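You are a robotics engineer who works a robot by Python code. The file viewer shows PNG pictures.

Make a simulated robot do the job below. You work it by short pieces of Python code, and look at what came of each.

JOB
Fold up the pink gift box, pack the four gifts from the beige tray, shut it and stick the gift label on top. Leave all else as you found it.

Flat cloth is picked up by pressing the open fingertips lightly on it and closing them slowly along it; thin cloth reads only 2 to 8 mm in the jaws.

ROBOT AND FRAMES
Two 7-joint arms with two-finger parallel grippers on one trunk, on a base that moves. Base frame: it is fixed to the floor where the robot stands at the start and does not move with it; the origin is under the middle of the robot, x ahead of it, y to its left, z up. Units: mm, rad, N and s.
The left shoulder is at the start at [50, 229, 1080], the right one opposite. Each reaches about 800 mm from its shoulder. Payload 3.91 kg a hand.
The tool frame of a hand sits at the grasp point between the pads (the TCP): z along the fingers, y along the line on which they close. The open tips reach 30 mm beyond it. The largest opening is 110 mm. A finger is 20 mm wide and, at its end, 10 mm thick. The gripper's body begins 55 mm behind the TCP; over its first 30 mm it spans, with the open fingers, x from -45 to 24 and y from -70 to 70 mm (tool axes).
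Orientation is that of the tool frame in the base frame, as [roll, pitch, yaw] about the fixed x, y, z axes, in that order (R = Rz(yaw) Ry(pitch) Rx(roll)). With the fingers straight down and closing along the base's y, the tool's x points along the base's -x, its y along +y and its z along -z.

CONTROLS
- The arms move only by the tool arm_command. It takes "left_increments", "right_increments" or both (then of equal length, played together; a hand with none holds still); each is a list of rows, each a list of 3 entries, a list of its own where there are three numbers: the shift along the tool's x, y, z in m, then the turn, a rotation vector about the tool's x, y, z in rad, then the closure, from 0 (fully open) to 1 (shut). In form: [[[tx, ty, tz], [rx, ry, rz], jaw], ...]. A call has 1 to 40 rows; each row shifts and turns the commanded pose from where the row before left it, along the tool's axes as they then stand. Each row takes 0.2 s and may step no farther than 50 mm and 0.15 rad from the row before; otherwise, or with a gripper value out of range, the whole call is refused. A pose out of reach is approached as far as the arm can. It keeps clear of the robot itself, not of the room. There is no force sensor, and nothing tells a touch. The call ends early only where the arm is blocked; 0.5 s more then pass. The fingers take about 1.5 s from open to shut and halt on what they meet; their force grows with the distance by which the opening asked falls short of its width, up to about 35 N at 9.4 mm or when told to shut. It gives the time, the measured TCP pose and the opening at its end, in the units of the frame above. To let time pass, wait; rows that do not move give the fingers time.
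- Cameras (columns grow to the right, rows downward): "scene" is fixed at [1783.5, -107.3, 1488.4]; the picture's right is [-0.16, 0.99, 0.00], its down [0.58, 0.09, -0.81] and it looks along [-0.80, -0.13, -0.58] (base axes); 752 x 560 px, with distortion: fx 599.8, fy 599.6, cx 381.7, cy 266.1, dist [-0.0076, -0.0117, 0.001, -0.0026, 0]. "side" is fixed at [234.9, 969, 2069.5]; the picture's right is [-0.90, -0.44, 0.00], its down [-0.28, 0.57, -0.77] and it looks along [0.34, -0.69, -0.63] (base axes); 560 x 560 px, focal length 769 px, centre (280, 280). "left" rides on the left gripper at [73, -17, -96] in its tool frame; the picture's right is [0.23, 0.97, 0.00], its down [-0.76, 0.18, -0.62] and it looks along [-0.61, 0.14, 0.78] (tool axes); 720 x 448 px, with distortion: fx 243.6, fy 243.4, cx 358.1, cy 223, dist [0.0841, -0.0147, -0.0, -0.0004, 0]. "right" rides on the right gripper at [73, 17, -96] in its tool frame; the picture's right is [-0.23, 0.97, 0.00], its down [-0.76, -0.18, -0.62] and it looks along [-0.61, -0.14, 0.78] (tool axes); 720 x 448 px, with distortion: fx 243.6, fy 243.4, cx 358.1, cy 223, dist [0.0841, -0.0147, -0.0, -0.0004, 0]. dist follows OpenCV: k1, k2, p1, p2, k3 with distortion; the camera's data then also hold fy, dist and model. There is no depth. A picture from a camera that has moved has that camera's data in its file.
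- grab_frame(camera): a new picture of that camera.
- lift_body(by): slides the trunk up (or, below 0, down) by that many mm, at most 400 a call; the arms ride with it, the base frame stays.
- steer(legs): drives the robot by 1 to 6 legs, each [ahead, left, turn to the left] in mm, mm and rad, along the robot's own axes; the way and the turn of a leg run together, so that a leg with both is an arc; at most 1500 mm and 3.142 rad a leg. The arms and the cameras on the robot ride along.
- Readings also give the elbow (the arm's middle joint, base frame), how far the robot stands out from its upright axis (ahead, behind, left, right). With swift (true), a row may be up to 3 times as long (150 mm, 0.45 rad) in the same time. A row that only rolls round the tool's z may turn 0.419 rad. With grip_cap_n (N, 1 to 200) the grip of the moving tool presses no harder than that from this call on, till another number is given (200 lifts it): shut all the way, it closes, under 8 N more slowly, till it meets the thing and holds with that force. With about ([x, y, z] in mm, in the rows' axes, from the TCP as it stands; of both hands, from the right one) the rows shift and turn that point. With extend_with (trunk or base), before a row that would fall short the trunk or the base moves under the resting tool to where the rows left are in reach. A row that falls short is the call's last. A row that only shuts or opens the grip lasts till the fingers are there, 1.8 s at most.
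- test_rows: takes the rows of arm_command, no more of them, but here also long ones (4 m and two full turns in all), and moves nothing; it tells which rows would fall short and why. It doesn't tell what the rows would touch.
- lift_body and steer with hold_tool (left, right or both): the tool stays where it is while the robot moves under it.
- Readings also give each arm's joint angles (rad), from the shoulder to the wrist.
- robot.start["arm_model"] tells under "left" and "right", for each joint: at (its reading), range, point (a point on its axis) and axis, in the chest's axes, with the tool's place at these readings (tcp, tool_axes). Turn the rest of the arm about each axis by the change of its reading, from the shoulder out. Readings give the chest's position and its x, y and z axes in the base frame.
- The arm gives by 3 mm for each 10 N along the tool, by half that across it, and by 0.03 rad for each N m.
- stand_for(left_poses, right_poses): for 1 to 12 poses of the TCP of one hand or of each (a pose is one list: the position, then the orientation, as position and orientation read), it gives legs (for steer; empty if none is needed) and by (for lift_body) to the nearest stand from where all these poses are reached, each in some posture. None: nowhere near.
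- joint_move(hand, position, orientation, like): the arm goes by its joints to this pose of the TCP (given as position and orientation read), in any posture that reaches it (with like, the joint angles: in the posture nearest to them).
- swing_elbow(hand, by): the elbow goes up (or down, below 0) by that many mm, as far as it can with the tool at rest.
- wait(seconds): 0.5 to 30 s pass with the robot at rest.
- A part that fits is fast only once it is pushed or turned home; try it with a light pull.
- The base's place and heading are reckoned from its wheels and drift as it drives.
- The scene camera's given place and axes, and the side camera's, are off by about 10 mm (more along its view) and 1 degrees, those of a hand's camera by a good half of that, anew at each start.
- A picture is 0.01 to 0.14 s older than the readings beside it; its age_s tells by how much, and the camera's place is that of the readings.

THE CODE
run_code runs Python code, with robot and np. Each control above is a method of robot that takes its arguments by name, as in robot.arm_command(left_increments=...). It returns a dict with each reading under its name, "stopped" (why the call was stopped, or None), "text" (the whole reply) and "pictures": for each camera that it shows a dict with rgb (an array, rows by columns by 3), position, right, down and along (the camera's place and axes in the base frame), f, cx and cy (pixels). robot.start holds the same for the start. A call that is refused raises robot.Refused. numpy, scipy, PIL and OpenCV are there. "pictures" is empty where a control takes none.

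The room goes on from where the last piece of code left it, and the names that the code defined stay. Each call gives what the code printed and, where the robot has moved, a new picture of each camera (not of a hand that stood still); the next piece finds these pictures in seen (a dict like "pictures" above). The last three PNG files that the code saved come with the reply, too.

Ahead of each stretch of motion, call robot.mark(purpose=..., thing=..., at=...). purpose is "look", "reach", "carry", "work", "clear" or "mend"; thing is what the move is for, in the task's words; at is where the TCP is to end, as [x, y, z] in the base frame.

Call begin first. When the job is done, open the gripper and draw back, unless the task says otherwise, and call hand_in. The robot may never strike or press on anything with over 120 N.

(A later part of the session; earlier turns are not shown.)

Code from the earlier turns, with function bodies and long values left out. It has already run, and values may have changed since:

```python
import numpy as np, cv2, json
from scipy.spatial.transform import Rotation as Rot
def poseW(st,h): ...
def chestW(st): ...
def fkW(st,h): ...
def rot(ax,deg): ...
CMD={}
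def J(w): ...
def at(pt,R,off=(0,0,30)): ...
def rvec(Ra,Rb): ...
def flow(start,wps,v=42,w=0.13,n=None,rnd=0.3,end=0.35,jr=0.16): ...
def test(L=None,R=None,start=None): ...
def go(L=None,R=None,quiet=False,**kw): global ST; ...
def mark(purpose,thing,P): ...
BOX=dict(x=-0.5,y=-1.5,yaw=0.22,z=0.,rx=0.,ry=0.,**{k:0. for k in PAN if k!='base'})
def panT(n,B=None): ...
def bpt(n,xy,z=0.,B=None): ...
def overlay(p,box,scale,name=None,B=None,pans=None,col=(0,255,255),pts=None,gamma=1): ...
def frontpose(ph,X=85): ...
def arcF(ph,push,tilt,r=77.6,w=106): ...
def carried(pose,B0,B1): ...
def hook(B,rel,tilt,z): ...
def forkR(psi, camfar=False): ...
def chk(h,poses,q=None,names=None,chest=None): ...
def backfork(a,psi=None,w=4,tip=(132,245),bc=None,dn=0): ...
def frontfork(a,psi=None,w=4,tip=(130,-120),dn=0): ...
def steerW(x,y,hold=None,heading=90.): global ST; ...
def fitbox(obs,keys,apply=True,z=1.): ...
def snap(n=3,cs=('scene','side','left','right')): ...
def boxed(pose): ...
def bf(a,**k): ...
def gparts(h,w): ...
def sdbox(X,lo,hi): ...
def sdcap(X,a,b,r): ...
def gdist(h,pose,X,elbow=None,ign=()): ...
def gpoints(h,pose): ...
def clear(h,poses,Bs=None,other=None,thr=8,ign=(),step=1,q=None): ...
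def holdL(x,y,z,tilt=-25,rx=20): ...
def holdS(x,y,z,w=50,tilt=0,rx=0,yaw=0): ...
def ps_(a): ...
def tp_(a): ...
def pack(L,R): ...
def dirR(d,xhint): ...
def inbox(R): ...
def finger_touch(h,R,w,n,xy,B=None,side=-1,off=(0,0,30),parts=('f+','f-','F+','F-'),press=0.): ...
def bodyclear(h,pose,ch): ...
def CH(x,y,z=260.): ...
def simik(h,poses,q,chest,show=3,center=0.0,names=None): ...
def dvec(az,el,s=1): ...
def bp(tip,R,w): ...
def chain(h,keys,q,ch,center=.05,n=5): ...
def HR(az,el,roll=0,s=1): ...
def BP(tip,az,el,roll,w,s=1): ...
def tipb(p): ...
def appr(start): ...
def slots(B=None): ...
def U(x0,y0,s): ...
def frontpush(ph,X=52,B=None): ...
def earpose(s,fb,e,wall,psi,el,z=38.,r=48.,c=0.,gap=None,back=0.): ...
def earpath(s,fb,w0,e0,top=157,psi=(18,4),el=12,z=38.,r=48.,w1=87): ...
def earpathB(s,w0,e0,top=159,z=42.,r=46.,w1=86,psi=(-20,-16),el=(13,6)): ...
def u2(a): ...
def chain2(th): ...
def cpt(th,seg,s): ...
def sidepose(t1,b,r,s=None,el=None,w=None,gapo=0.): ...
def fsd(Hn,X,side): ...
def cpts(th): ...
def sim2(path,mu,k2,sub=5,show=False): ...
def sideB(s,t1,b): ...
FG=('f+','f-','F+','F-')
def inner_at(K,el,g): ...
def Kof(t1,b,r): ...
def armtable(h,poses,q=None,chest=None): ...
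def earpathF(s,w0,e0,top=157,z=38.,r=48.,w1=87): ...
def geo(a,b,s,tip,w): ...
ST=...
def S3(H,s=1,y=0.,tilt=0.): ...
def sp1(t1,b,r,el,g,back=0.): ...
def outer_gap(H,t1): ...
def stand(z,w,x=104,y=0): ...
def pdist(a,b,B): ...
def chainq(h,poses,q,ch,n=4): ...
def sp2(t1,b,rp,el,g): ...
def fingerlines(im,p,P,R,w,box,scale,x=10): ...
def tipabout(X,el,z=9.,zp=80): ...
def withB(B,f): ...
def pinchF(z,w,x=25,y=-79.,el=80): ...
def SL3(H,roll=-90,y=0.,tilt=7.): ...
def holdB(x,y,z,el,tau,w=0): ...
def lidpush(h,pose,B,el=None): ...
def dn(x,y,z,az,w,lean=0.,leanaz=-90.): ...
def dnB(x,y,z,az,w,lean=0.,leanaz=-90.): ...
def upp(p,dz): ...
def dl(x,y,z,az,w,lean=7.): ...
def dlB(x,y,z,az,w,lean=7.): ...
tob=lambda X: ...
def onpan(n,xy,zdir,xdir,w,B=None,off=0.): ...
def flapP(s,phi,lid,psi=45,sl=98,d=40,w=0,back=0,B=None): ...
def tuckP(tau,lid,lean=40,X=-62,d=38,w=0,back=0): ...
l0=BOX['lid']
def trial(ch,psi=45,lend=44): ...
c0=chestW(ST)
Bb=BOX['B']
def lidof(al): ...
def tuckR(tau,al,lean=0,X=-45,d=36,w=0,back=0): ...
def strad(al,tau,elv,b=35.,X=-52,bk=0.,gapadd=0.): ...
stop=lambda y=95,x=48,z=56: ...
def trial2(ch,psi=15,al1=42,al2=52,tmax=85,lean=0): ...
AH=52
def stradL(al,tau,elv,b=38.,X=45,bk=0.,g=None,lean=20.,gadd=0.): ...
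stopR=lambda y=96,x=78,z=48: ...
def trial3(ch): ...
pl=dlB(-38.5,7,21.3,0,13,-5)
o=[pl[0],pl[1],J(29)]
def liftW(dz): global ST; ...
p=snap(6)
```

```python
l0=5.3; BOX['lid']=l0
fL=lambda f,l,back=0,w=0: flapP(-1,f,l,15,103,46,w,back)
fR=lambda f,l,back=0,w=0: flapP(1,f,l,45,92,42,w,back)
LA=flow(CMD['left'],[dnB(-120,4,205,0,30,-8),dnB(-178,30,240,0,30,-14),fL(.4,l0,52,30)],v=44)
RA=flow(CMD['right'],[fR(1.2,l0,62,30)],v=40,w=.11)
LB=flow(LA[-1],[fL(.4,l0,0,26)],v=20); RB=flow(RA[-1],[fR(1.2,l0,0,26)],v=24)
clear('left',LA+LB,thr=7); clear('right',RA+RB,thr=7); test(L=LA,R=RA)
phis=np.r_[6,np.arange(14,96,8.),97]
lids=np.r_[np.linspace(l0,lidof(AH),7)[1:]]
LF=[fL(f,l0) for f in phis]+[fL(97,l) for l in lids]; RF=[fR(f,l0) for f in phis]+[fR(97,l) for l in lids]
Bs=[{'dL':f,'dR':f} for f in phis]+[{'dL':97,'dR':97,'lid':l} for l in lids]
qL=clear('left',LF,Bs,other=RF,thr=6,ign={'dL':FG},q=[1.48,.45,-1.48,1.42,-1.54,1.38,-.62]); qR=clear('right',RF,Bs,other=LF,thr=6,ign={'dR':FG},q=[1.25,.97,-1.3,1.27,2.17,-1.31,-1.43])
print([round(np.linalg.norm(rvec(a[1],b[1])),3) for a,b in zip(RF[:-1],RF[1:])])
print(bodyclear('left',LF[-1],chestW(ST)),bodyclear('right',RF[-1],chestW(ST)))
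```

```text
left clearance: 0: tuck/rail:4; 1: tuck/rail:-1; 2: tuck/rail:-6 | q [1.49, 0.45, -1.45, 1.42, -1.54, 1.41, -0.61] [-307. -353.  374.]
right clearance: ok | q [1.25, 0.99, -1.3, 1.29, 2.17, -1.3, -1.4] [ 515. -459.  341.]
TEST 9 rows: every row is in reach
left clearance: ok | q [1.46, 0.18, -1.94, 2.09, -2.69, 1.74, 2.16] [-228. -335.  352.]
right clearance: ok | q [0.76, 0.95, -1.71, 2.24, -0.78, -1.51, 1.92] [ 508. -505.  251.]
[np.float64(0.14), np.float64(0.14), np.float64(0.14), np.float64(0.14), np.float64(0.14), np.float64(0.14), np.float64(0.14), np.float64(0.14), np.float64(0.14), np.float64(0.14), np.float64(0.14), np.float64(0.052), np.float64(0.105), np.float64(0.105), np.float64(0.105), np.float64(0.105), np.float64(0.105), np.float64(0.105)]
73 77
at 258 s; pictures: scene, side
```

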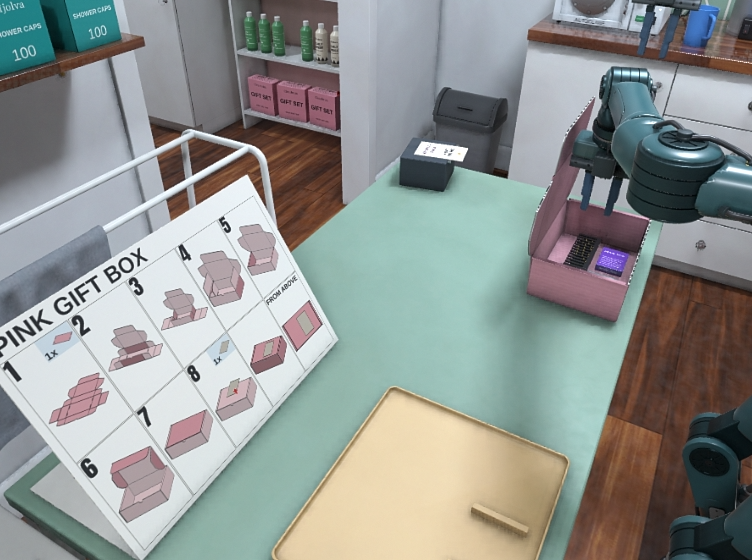

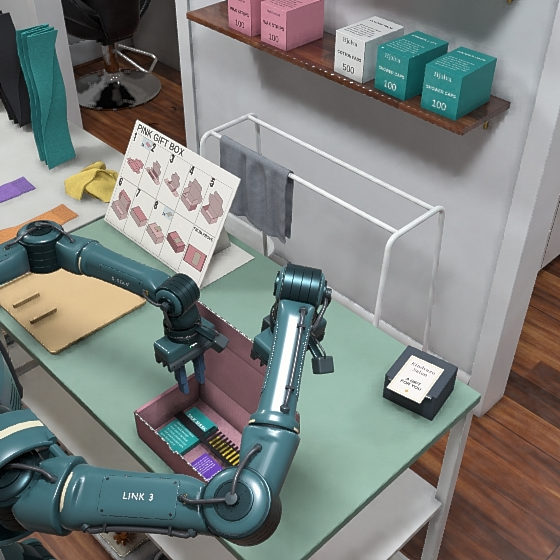

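```python
LA=flow(CMD['left'],[dnB(-120,-8,205,0,30,-8),dnB(-178,18,242,0,30,-14),fL(.4,l0,52,30)],v=44)
clear('left',LA,thr=6)
mark('reach','dust flaps of the pink gift box',fL(.4,l0)[0])
go(L=LA,R=RA)
p=snap(5)
pn=['lid','dL','dR','tuck','B']
overlay(p['right'],(150,0,600,320),2.4,'a.png',gamma=.7,pans=pn)
overlay(p['left'],(150,0,600,320),2.4,'b.png',gamma=.7,pans=pn)
overlay(p['scene'],(480,30,700,300),4,'c.png',gamma=.8,pans=pn);
```

```text
left clearance: 2: tuck/rail:4 | q [1.57, 0.48, -1.41, 1.43, -1.48, 1.5, -0.61] [-316. -356.  397.]
NOTE [] {"left joints allow a turn about the tool's z of": [2.269, -3.665], "right joints allow a turn about the tool's z of": [4.538, -1.571]}
left tcp [ -35.6 -161.4  261.3] err [ 1.2 -0.3  0.6] fk-err [ 0.4 -0.4  1.8] rot [0.1 0.1 0.4] w 28.9 q [1.56, 0.48, -1.4, 1.44, -1.48, 1.49, -0.6] elb [-318. -356.  397.]
right tcp [ 361.1 -162.3  235. ] err [ 2.7 -0.9 -0.5] fk-err [ 1.5 -0.6  1. ] rot [-0.1  0.1 -0.1] w 30.5 q [1.3, 1.03, -1.23, 1.23, 2.17, -1.45, -1.42] elb [ 527. -469.  356.]
t 260.3 chest [  39.7 -689.5  398.9] stopped None
at 260 s; pictures: scene, right, left, side, a.png, b.png, c.png
```

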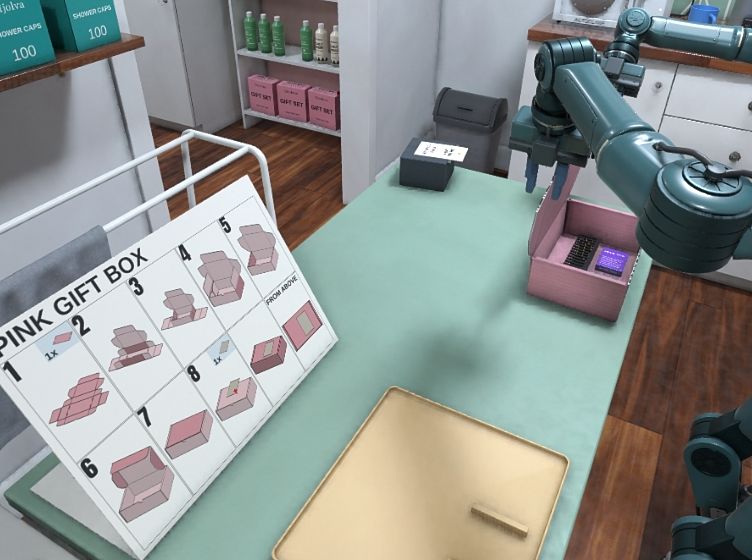

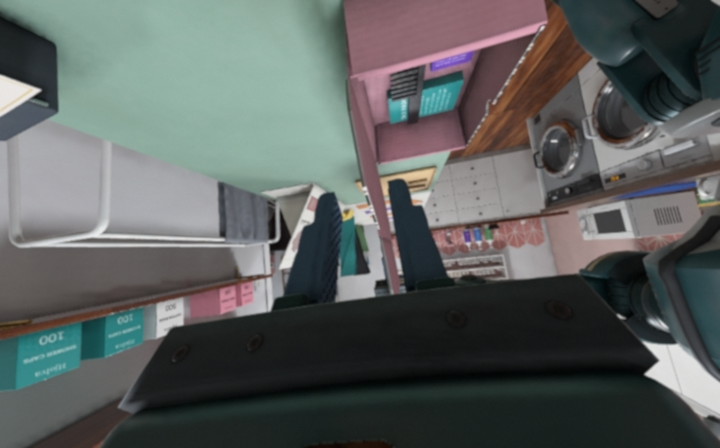

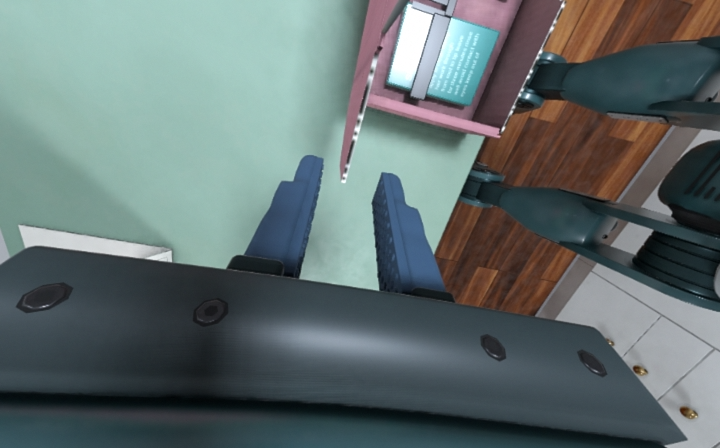

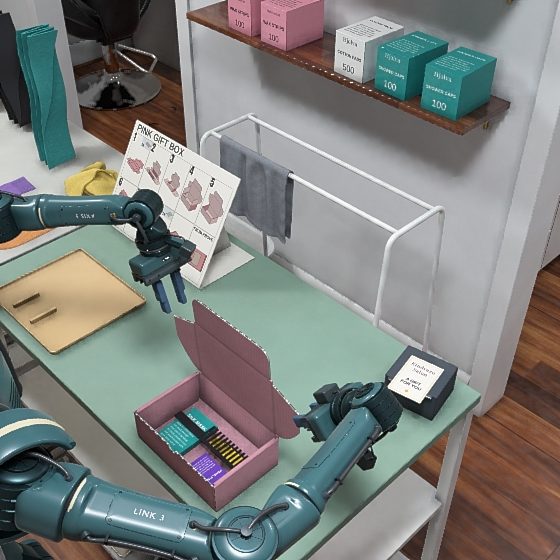

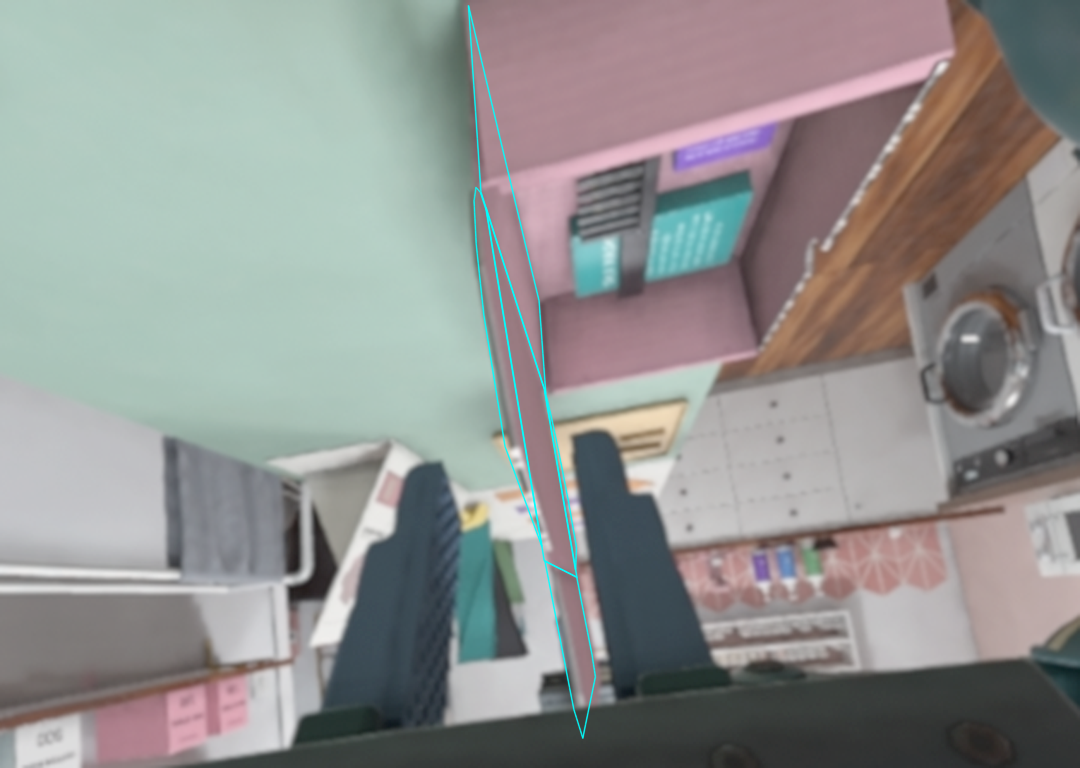

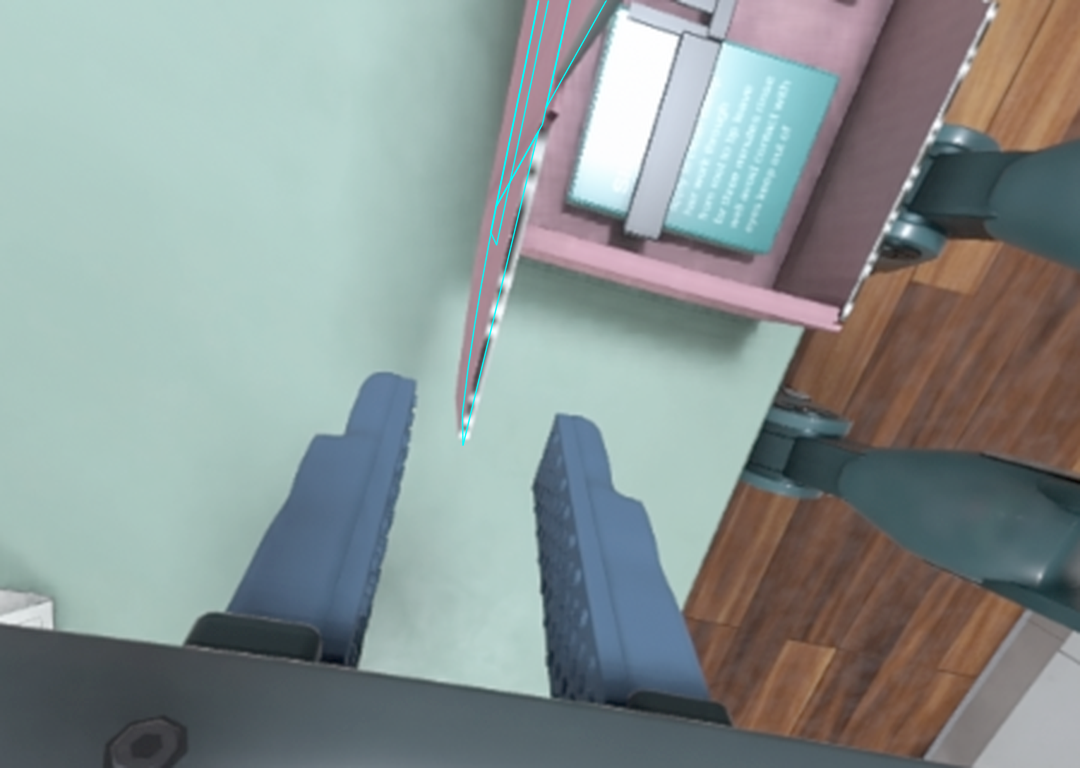

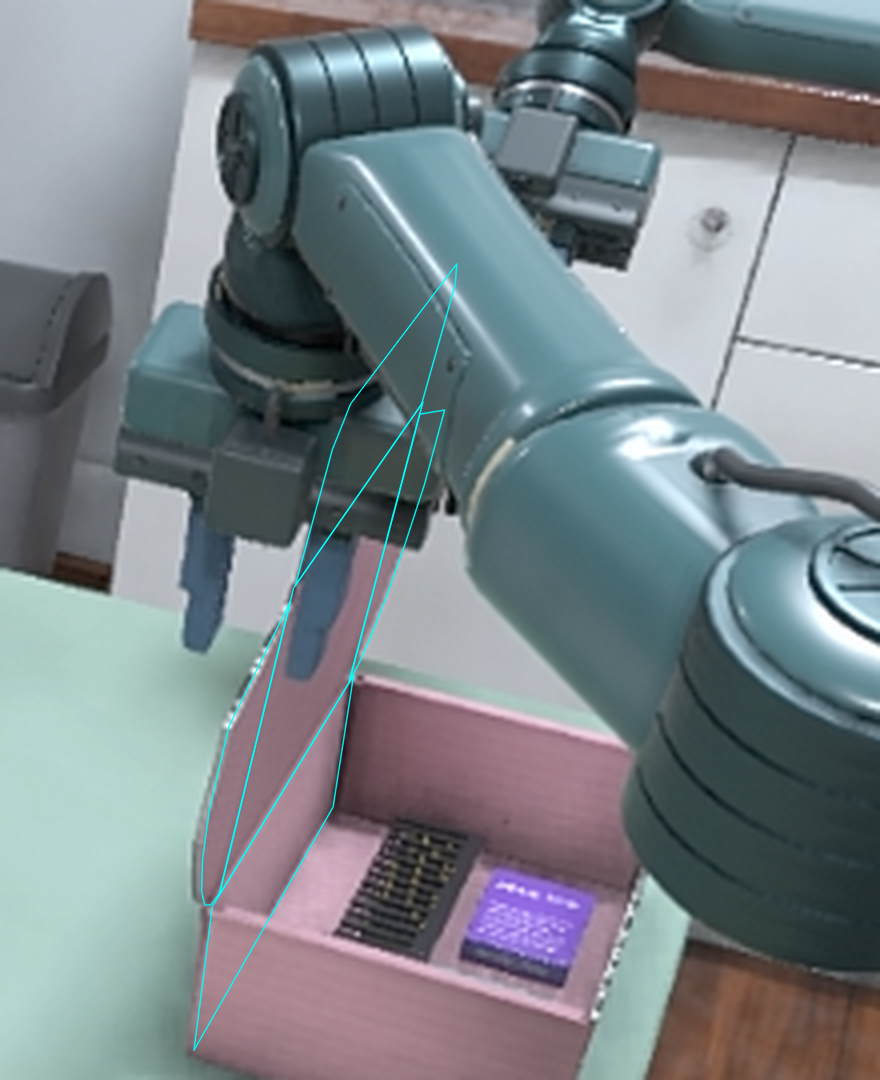

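```python
def resync(hs=('left','right'),k=.8):
    for h in hs:
        P,_=poseW(ST,h); P2,_=fkW(ST,h); CMD[h][0]=CMD[h][0]+k*((P+P2)/2-CMD[h][0])
resync()
LB=flow(CMD['left'],[fL(.4,l0,0,22)],v=22); RB=flow(CMD['right'],[fR(1.2,l0,0,22)],v=26)
st=go(L=LB+[fL(.4,l0)],R=RB+[fR(1.2,l0)])
assert 1<st['left_grip_width']<4.5 and 1<st['right_grip_width']<4.5
n=len(phis)
mark('work','dust flaps of the pink gift box',LF[n-1][0])
go(L=LF[:n],R=RF[:n])
BOX.update(dL=97,dR=97)
p=snap(5)
pn=['lid','dL','dR','tuck','B','sL','sR']
overlay(p['right'],(150,0,600,320),2.4,'a.png',gamma=.7,pans=pn)
overlay(p['left'],(150,0,600,320),2.4,'b.png',gamma=.7,pans=pn)
overlay(p['side'],(110,280,320,520),4.5,'c.png',gamma=.8,pans=pn);
```

```text
NOTE [] {"left joints allow a turn about the tool's z of": [2.269, -3.665], "right joints allow a turn about the tool's z of": [4.712, -1.571]}
left tcp [ -23.3 -158.3  211.3] err [0.1 0.9 0.8] fk-err [-1.4  1.   0.8] rot [0.1 0.1 0.4] w 2.2 q [1.48, 0.45, -1.44, 1.42, -1.54, 1.41, -0.61] elb [-309. -353.  372.]
right tcp [ 312.6 -159.2  191. ] err [-2.  -0.2 -0.7] fk-err [-1.6  0.8  0.7] rot [ 0.  -0.1 -0. ] w 2.2 q [1.26, 0.98, -1.3, 1.29, 2.17, -1.3, -1.4] elb [ 511. -461.  341.]
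t 262.2 chest [  38.5 -689.5  396.4] stopped None
NOTE [] {"left joints allow a turn about the tool's z of": [4.538, -1.745], "right joints allow a turn about the tool's z of": [2.793, -5.061]}
left tcp [  35.1 -212.2  207.7] err [-1.9 -0.1 -0.9] fk-err [-1.1  0.4 -0.3] rot [0.1 0.  0.7] w 2.2 q [1.52, 0.26, -1.53, 1.67, -1.92, 1.59, 1.54] elb [-251. -336.  381.]
right tcp [ 243.9 -222.   189.3] err [ 0.1 -1.5 -0.3] fk-err [1. 0. 1.] rot [ 0.3 -0.1 -0.1] w 2.2 q [1.16, 0.96, -1.41, 2.28, 0.46, -1.47, 1.46] elb [ 511. -460.  320.]
t 265.2 chest [  39.5 -689.1  394.6] stopped None
at 265 s; pictures: scene, right, left, side, a.png, b.png, c.png
```

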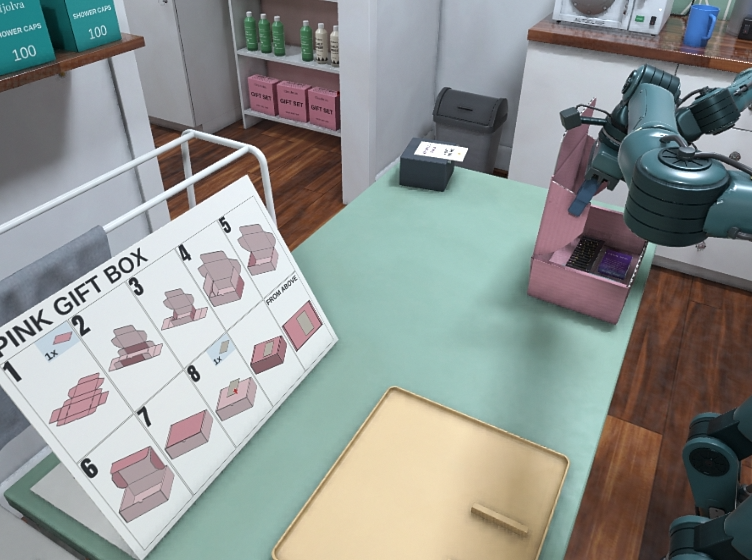

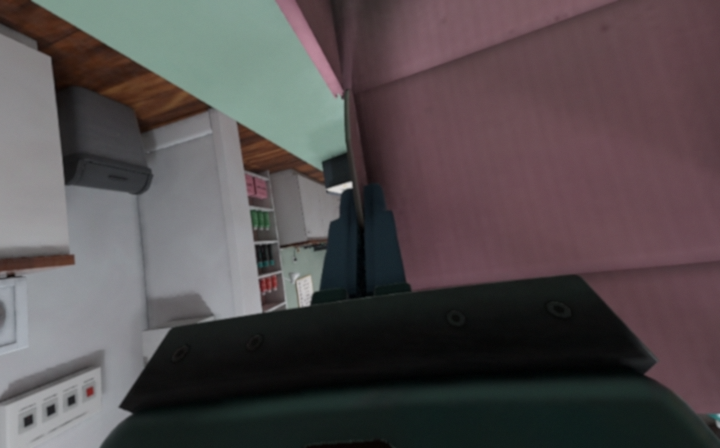

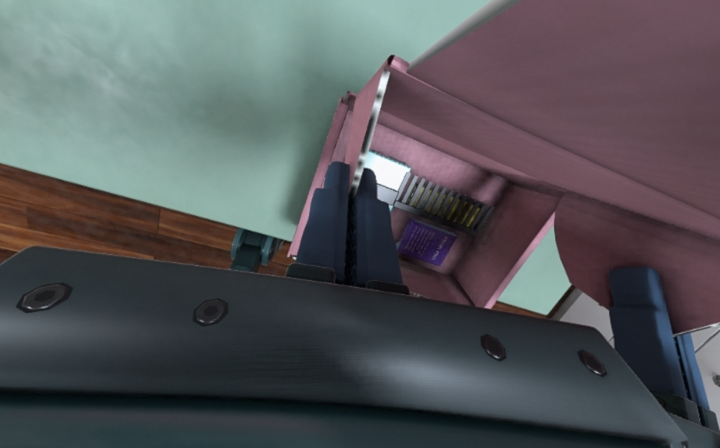

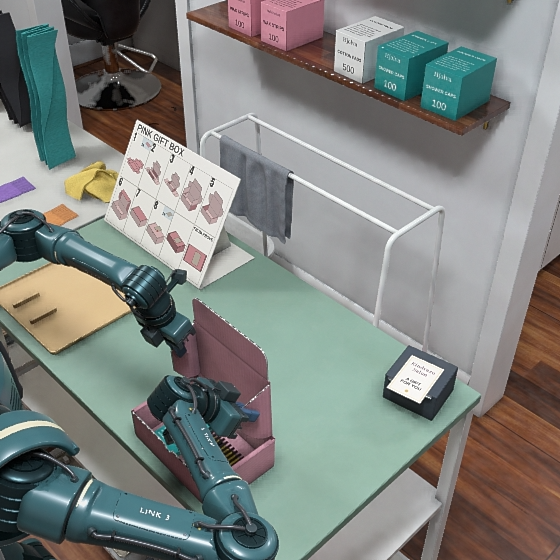

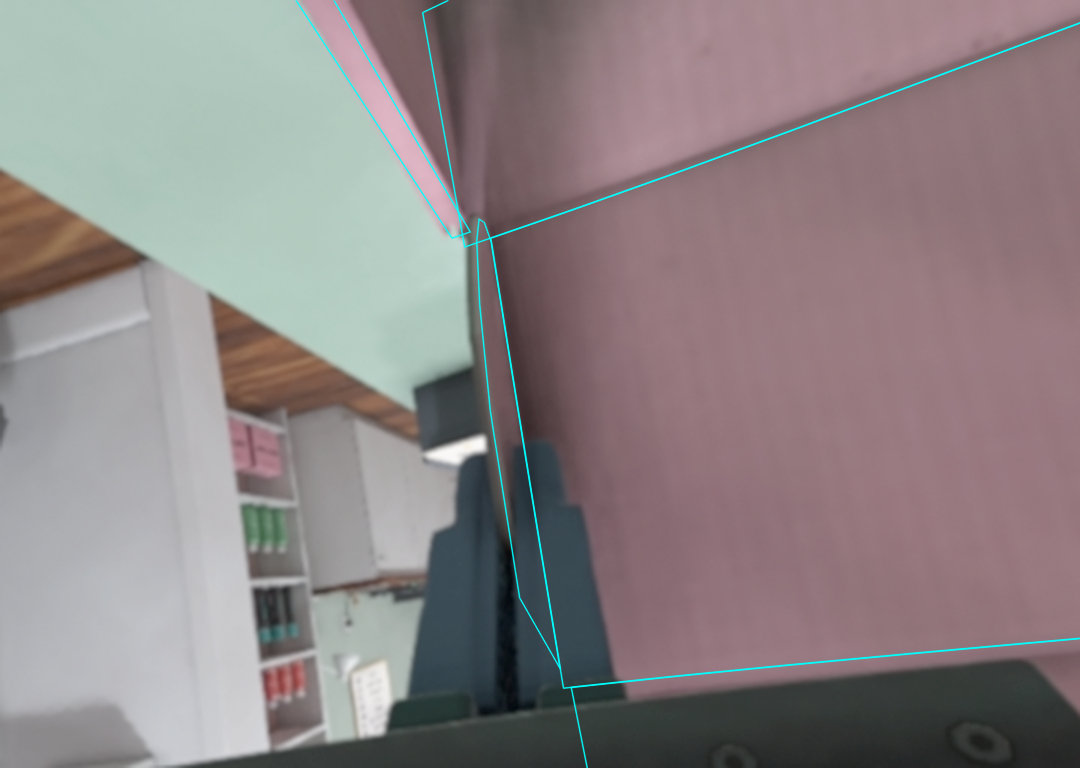

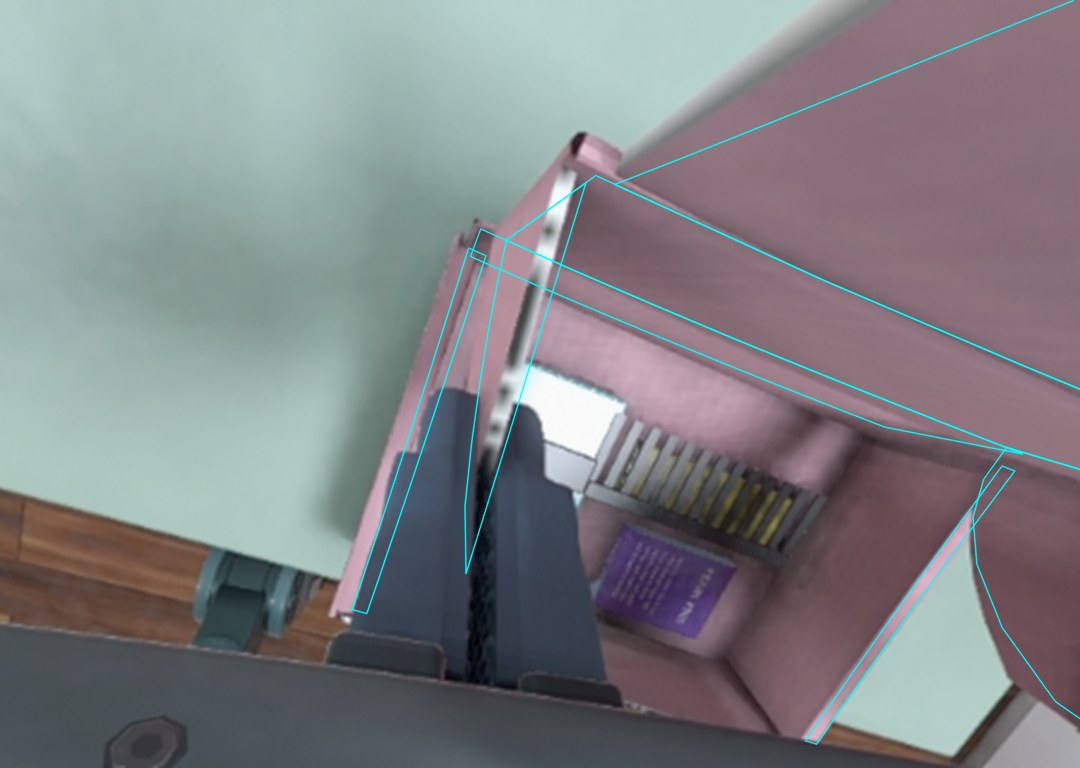

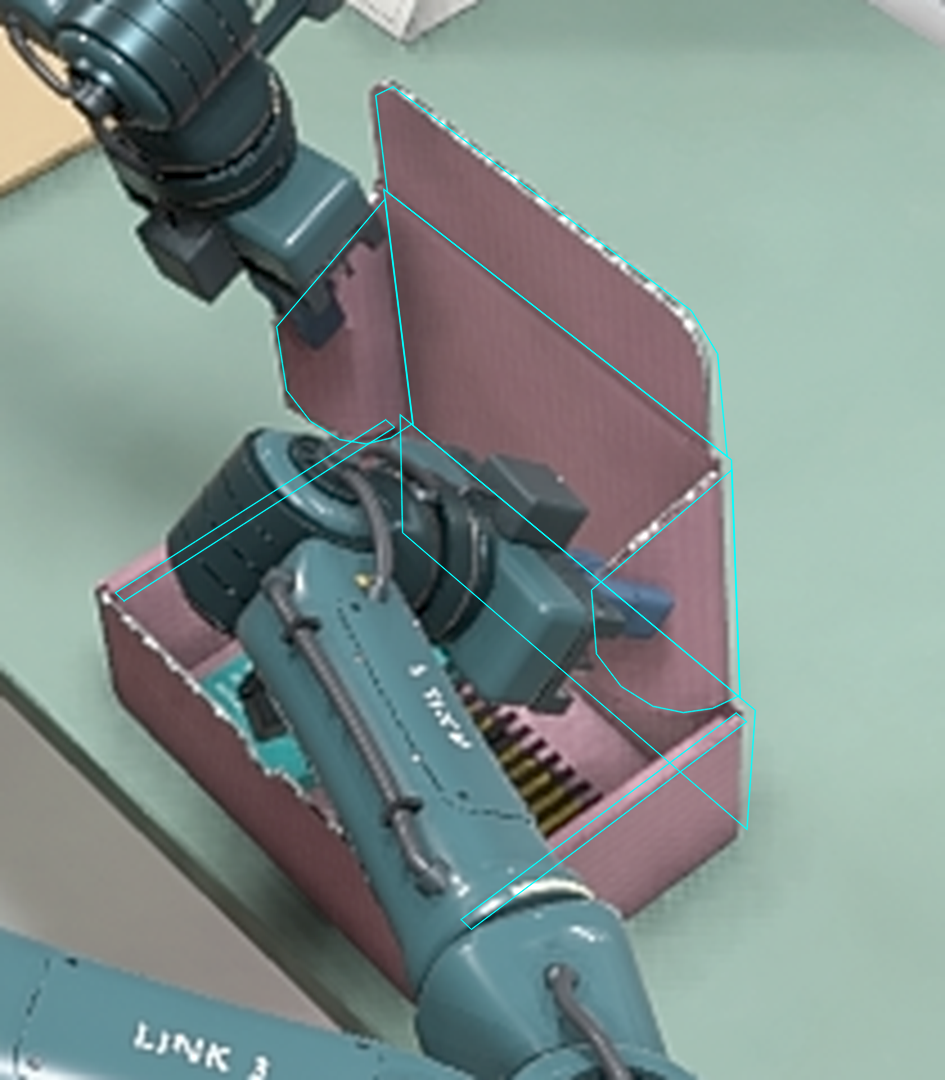

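```python
ub=U(110,280,4.5); ul=U(150,0,2.4)
obs=[(p['side'],'F',(-120,-156.6),ub(103,596)),(p['side'],'base',(-122,-79),ub(115,693)),(p['side'],'base',(122,79),ub(737,832)),(p['side'],'oR',(201.4,80.2),ub(744,711)),
(p['side'],'lid',(110.5,309),ub(720,460)),(p['side'],'dR',(110.5,303),ub(719,472)),(p['left'],'lid',(-110.5,309),ul(581,143)),(p['left'],'oL',(-201.4,-80.2),ul(333,614)),(p['left'],'oL',(-201.4,80.2),ul(461,236)),
(p['right'],'oR',(201.4,80.2),ul(448,236)),(p['left'],'sR',(206.5,-76.5),ul(805,738))]
old=dict(BOX); fitbox(obs,['x','y','yaw','B','lid'],z=0,apply=False)
overlay(p['scene'],(500,160,690,340),5,'a.png',gamma=.8,pans=['oL','B','F','dL']);
```

```text
{'x': 136.6, 'y': -240.4, 'yaw': -1.0, 'B': 82.6, 'lid': 10.3} res [-0.4, -0.5, 1.3, 2.1, -0.1, 0.5, -1.1, 1.4, 0.6, -0.2, 1.0, -0.7, -0.2, 0.1, 1.0, 0.4, 1.0, -0.8, 4.5, 0.3, -6.1, 2.9]
at 265 s; pictures: a.png
```

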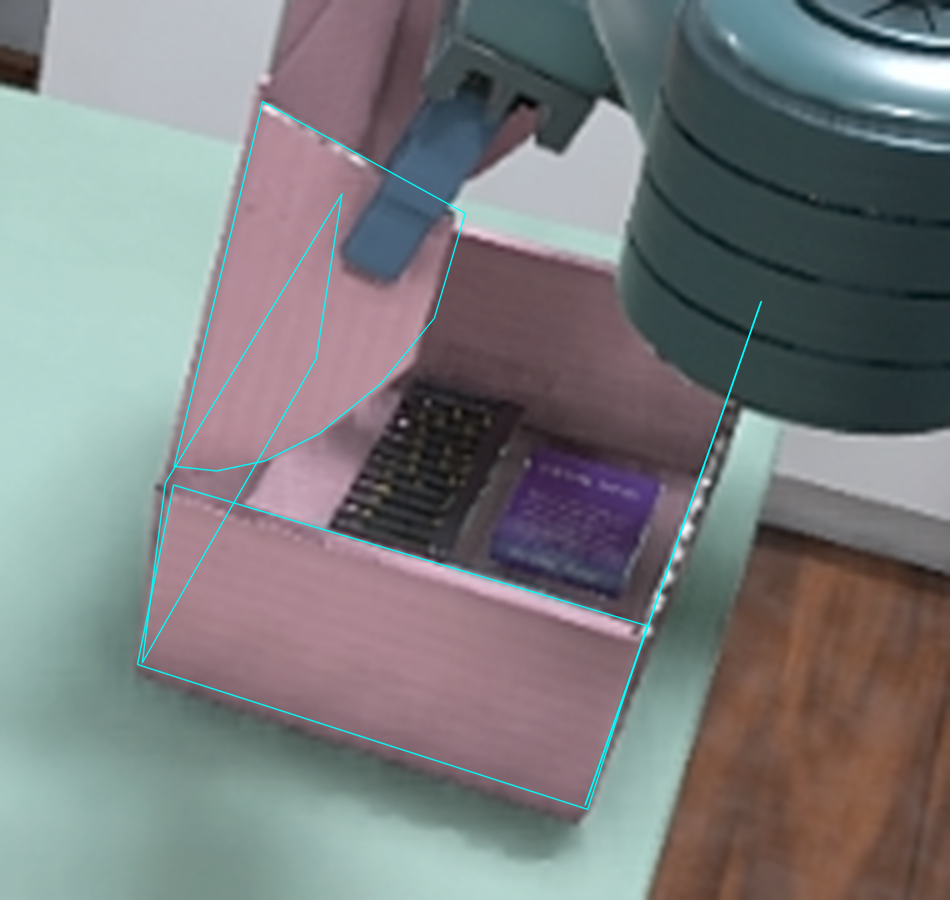

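```python
BOX.update(x=137.8,y=-239.2,yaw=-0.8,B=85.2,lid=7.2)
hp=bpt('lid',(0,157)); ax=panT('base')[0][:,0]; print(hp)
def about(pose,pt,ax,deg): R=rot(ax,deg); return [R@(pose[0]-pt)+pt,R@pose[1],pose[2]]
tot=lidof(AH)-BOX['lid']; angs=tot*np.array([.1,.26,.44,.62,.78,.92,1.])
LF2=[about(CMD['left'],hp,ax,a) for a in angs]; RF2=[about(CMD['right'],hp,ax,a) for a in angs]
test(L=LF2,R=RF2)
mark('work','lid of the pink gift box',LF2[-1][0]); go(L=LF2,R=RF2)
BOX['lid']=lidof(AH)
p=snap(5)
pn=['lid','dL','dR','tuck','B','sL','sR','F']
overlay(p['scene'],(500,130,690,340),4.5,'a.png',gamma=.8,pans=pn)
overlay(p['left'],(150,0,720,320),2,'b.png',gamma=.7,pans=pn)
overlay(p['right'],(150,0,720,320),2,'c.png',gamma=.7,pans=pn);
```

```text
[ 139.  -153.7   78.4]
TEST 7 rows: every row is in reach
NOTE [] {"left joints allow a turn about the tool's z of": [2.793, -1.047], "right joints allow a turn about the tool's z of": [1.222, -5.411]}
left tcp [  35.1 -276.2  150.9] err [-1.1  0.5  1.4] fk-err [-0.9 -1.5 -0.2] rot [ 0.3 -0.5  0.6] w 2.2 q [1.49, 0.18, -1.98, 2.1, -2.68, 1.7, 2.21] elb [-228. -336.  364.]
right tcp [ 244.1 -272.6  132.7] err [1.  0.3 2. ] fk-err [ 0.7 -0.9  1.3] rot [ 0.5  0.1 -0.3] w 2.2 q [0.75, 0.94, -1.7, 2.24, -0.78, -1.52, 1.9] elb [ 509. -506.  246.]
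t 267.1 chest [  39.9 -690.9  396. ] stopped None
at 267 s; pictures: scene, right, left, side, a.png, b.png, c.png
```

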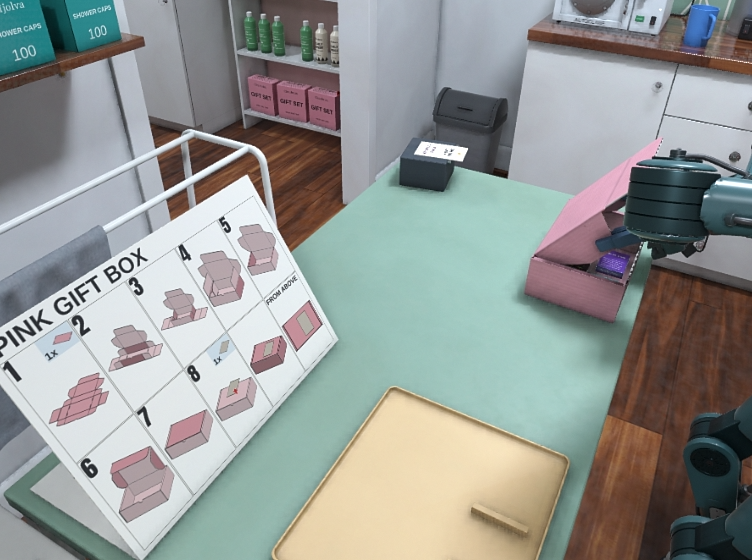

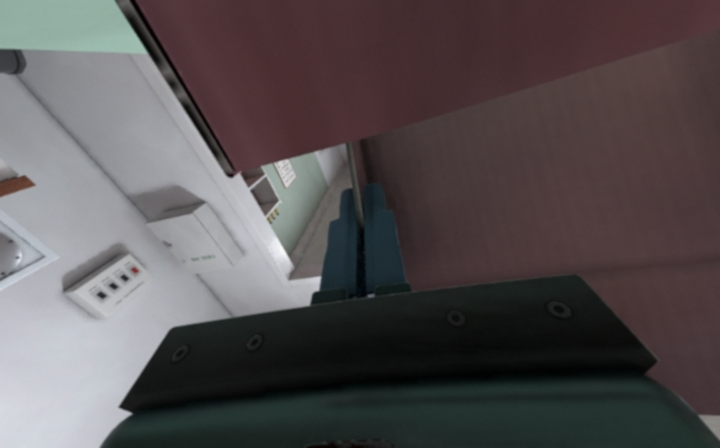

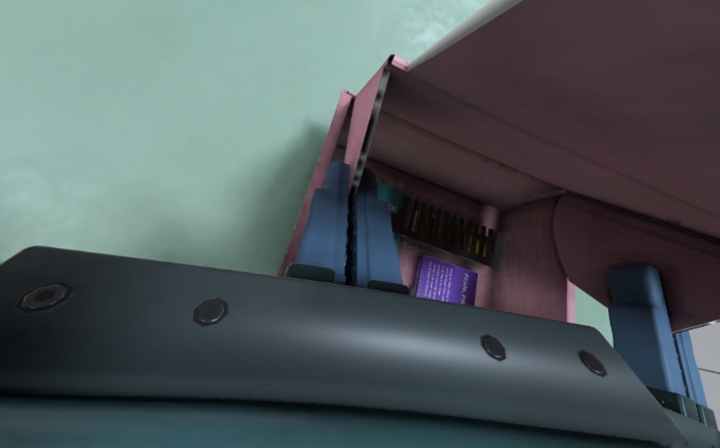

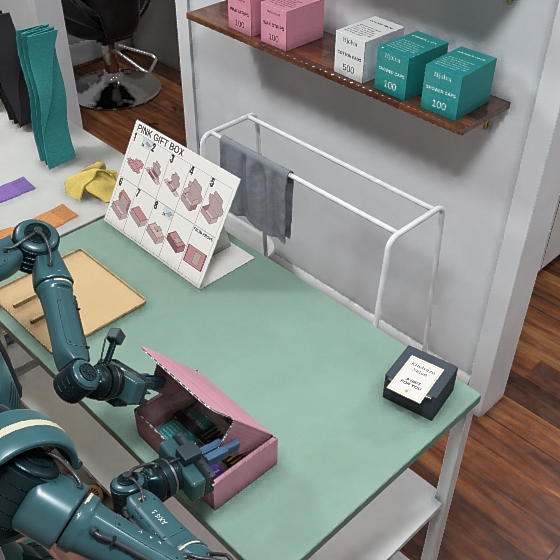

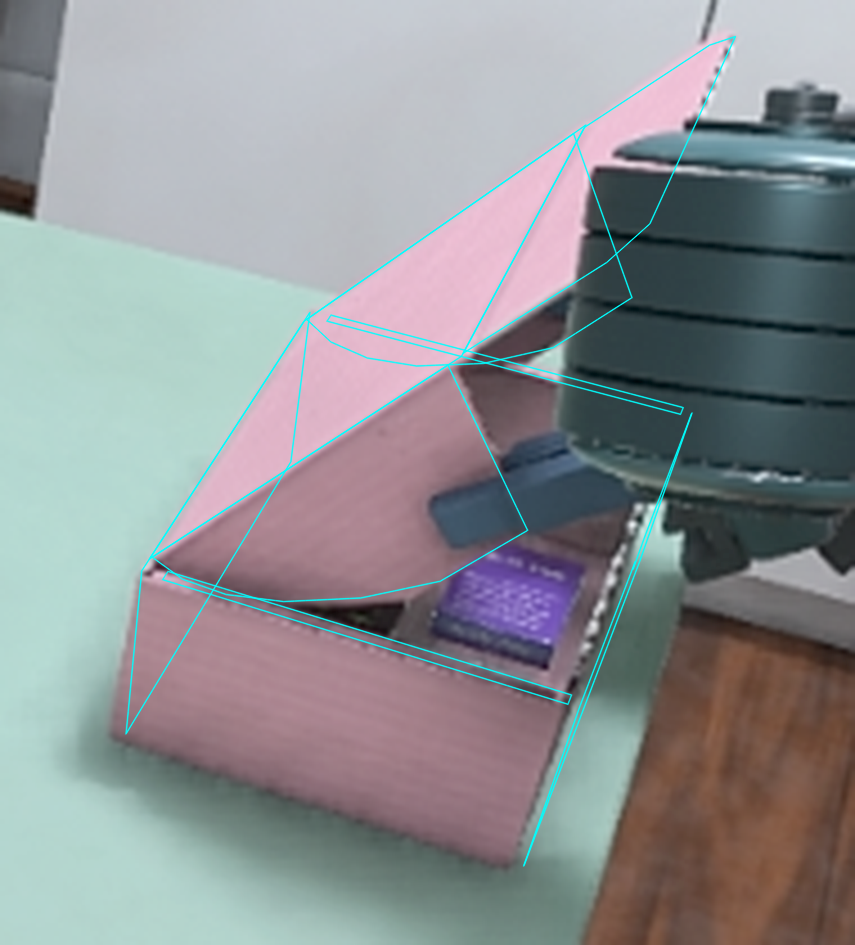

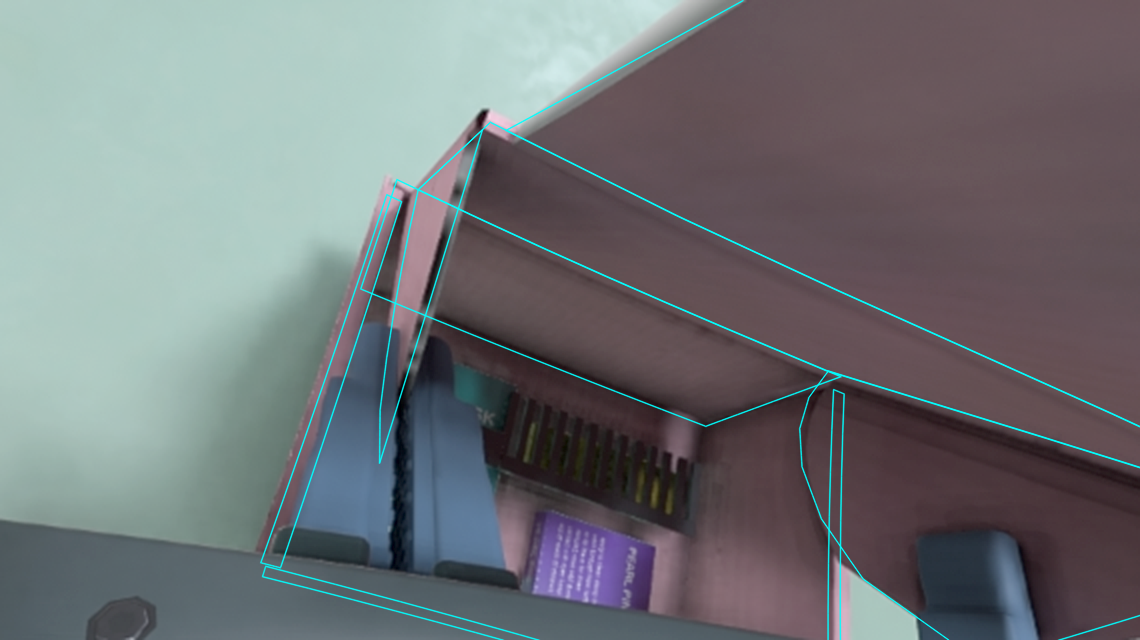

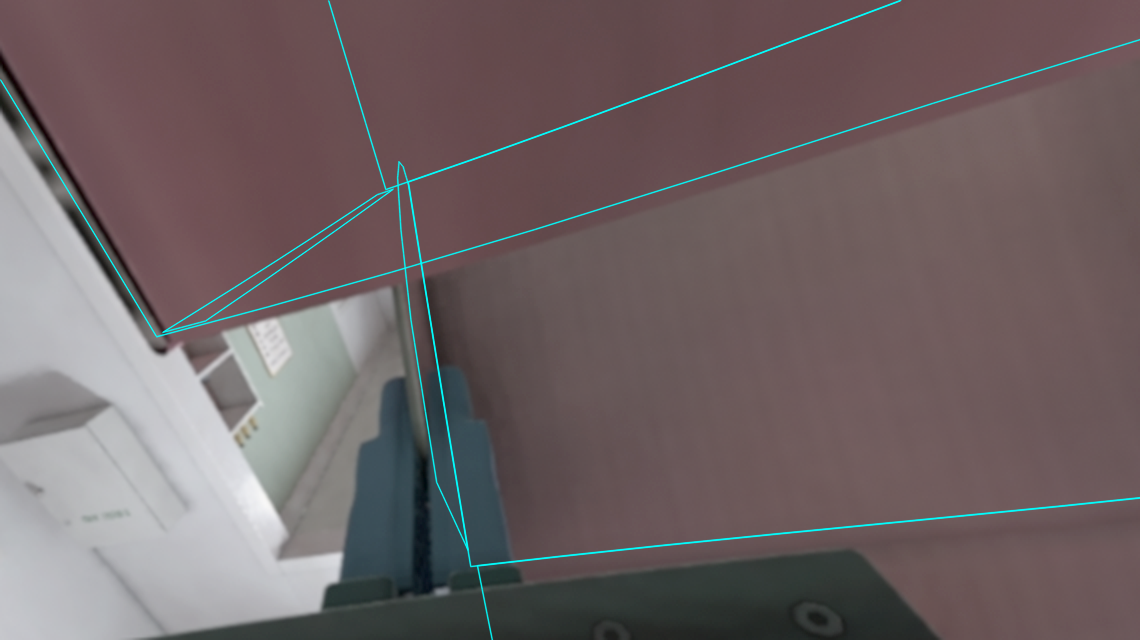

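```python
us=U(500,130,4.5); ul=U(150,0,2); ur=U(150,0,2)
im=overlay(p['side'],(120,330,300,520),5,'a.png',gamma=.8,pans=[])
obs=[(p['scene'],'base',(-122,79),us(111,737)),(p['scene'],'base',(-122,-79),us(511,866)),(p['scene'],'oL',(-201.4,80.2),us(141,572)),(p['scene'],'oL',(-201.4,-80.2),us(563,708)),
(p['scene'],'lid',(-110.5,309),us(460,355)),(p['scene'],'lid',(110.5,309),us(582,127)),(p['left'],'lid',(-110.5,309),ul(487,117)),(p['left'],'oL',(-201.4,80.2),ul(388,180)),(p['right'],'oR',(201.4,-80.2),ur(160,351)),(p['scene'],'tuck',(92,382),us(733,37))]
fitbox(obs,['x','y','yaw','B','lid','tuck'],z=0)
print('alpha',180-BOX['B']-BOX['lid'])
pn=['lid','dL','dR','tuck','B','sL','sR','F','oR']
overlay(p['side'],(120,330,300,520),5,'b.png',gamma=.8,pans=pn)
overlay(p['scene'],(500,130,690,340),4.5,'c.png',gamma=.8,pans=pn);
```

```text
{'x': 137.4, 'y': -238.0, 'yaw': -1.4, 'B': 85.3, 'lid': 43.2, 'tuck': -0.2} res [1.7, -0.8, 0.9, 0.4, 1.5, -0.2, 1.8, -1.0, -0.8, 0.5, 1.0, 0.0, -0.0, -0.1, 2.0, 0.0, 0.4, -0.4, 0.2, -0.1]
alpha 51.5742696687122
at 267 s; pictures: a.png, b.png, c.png
```

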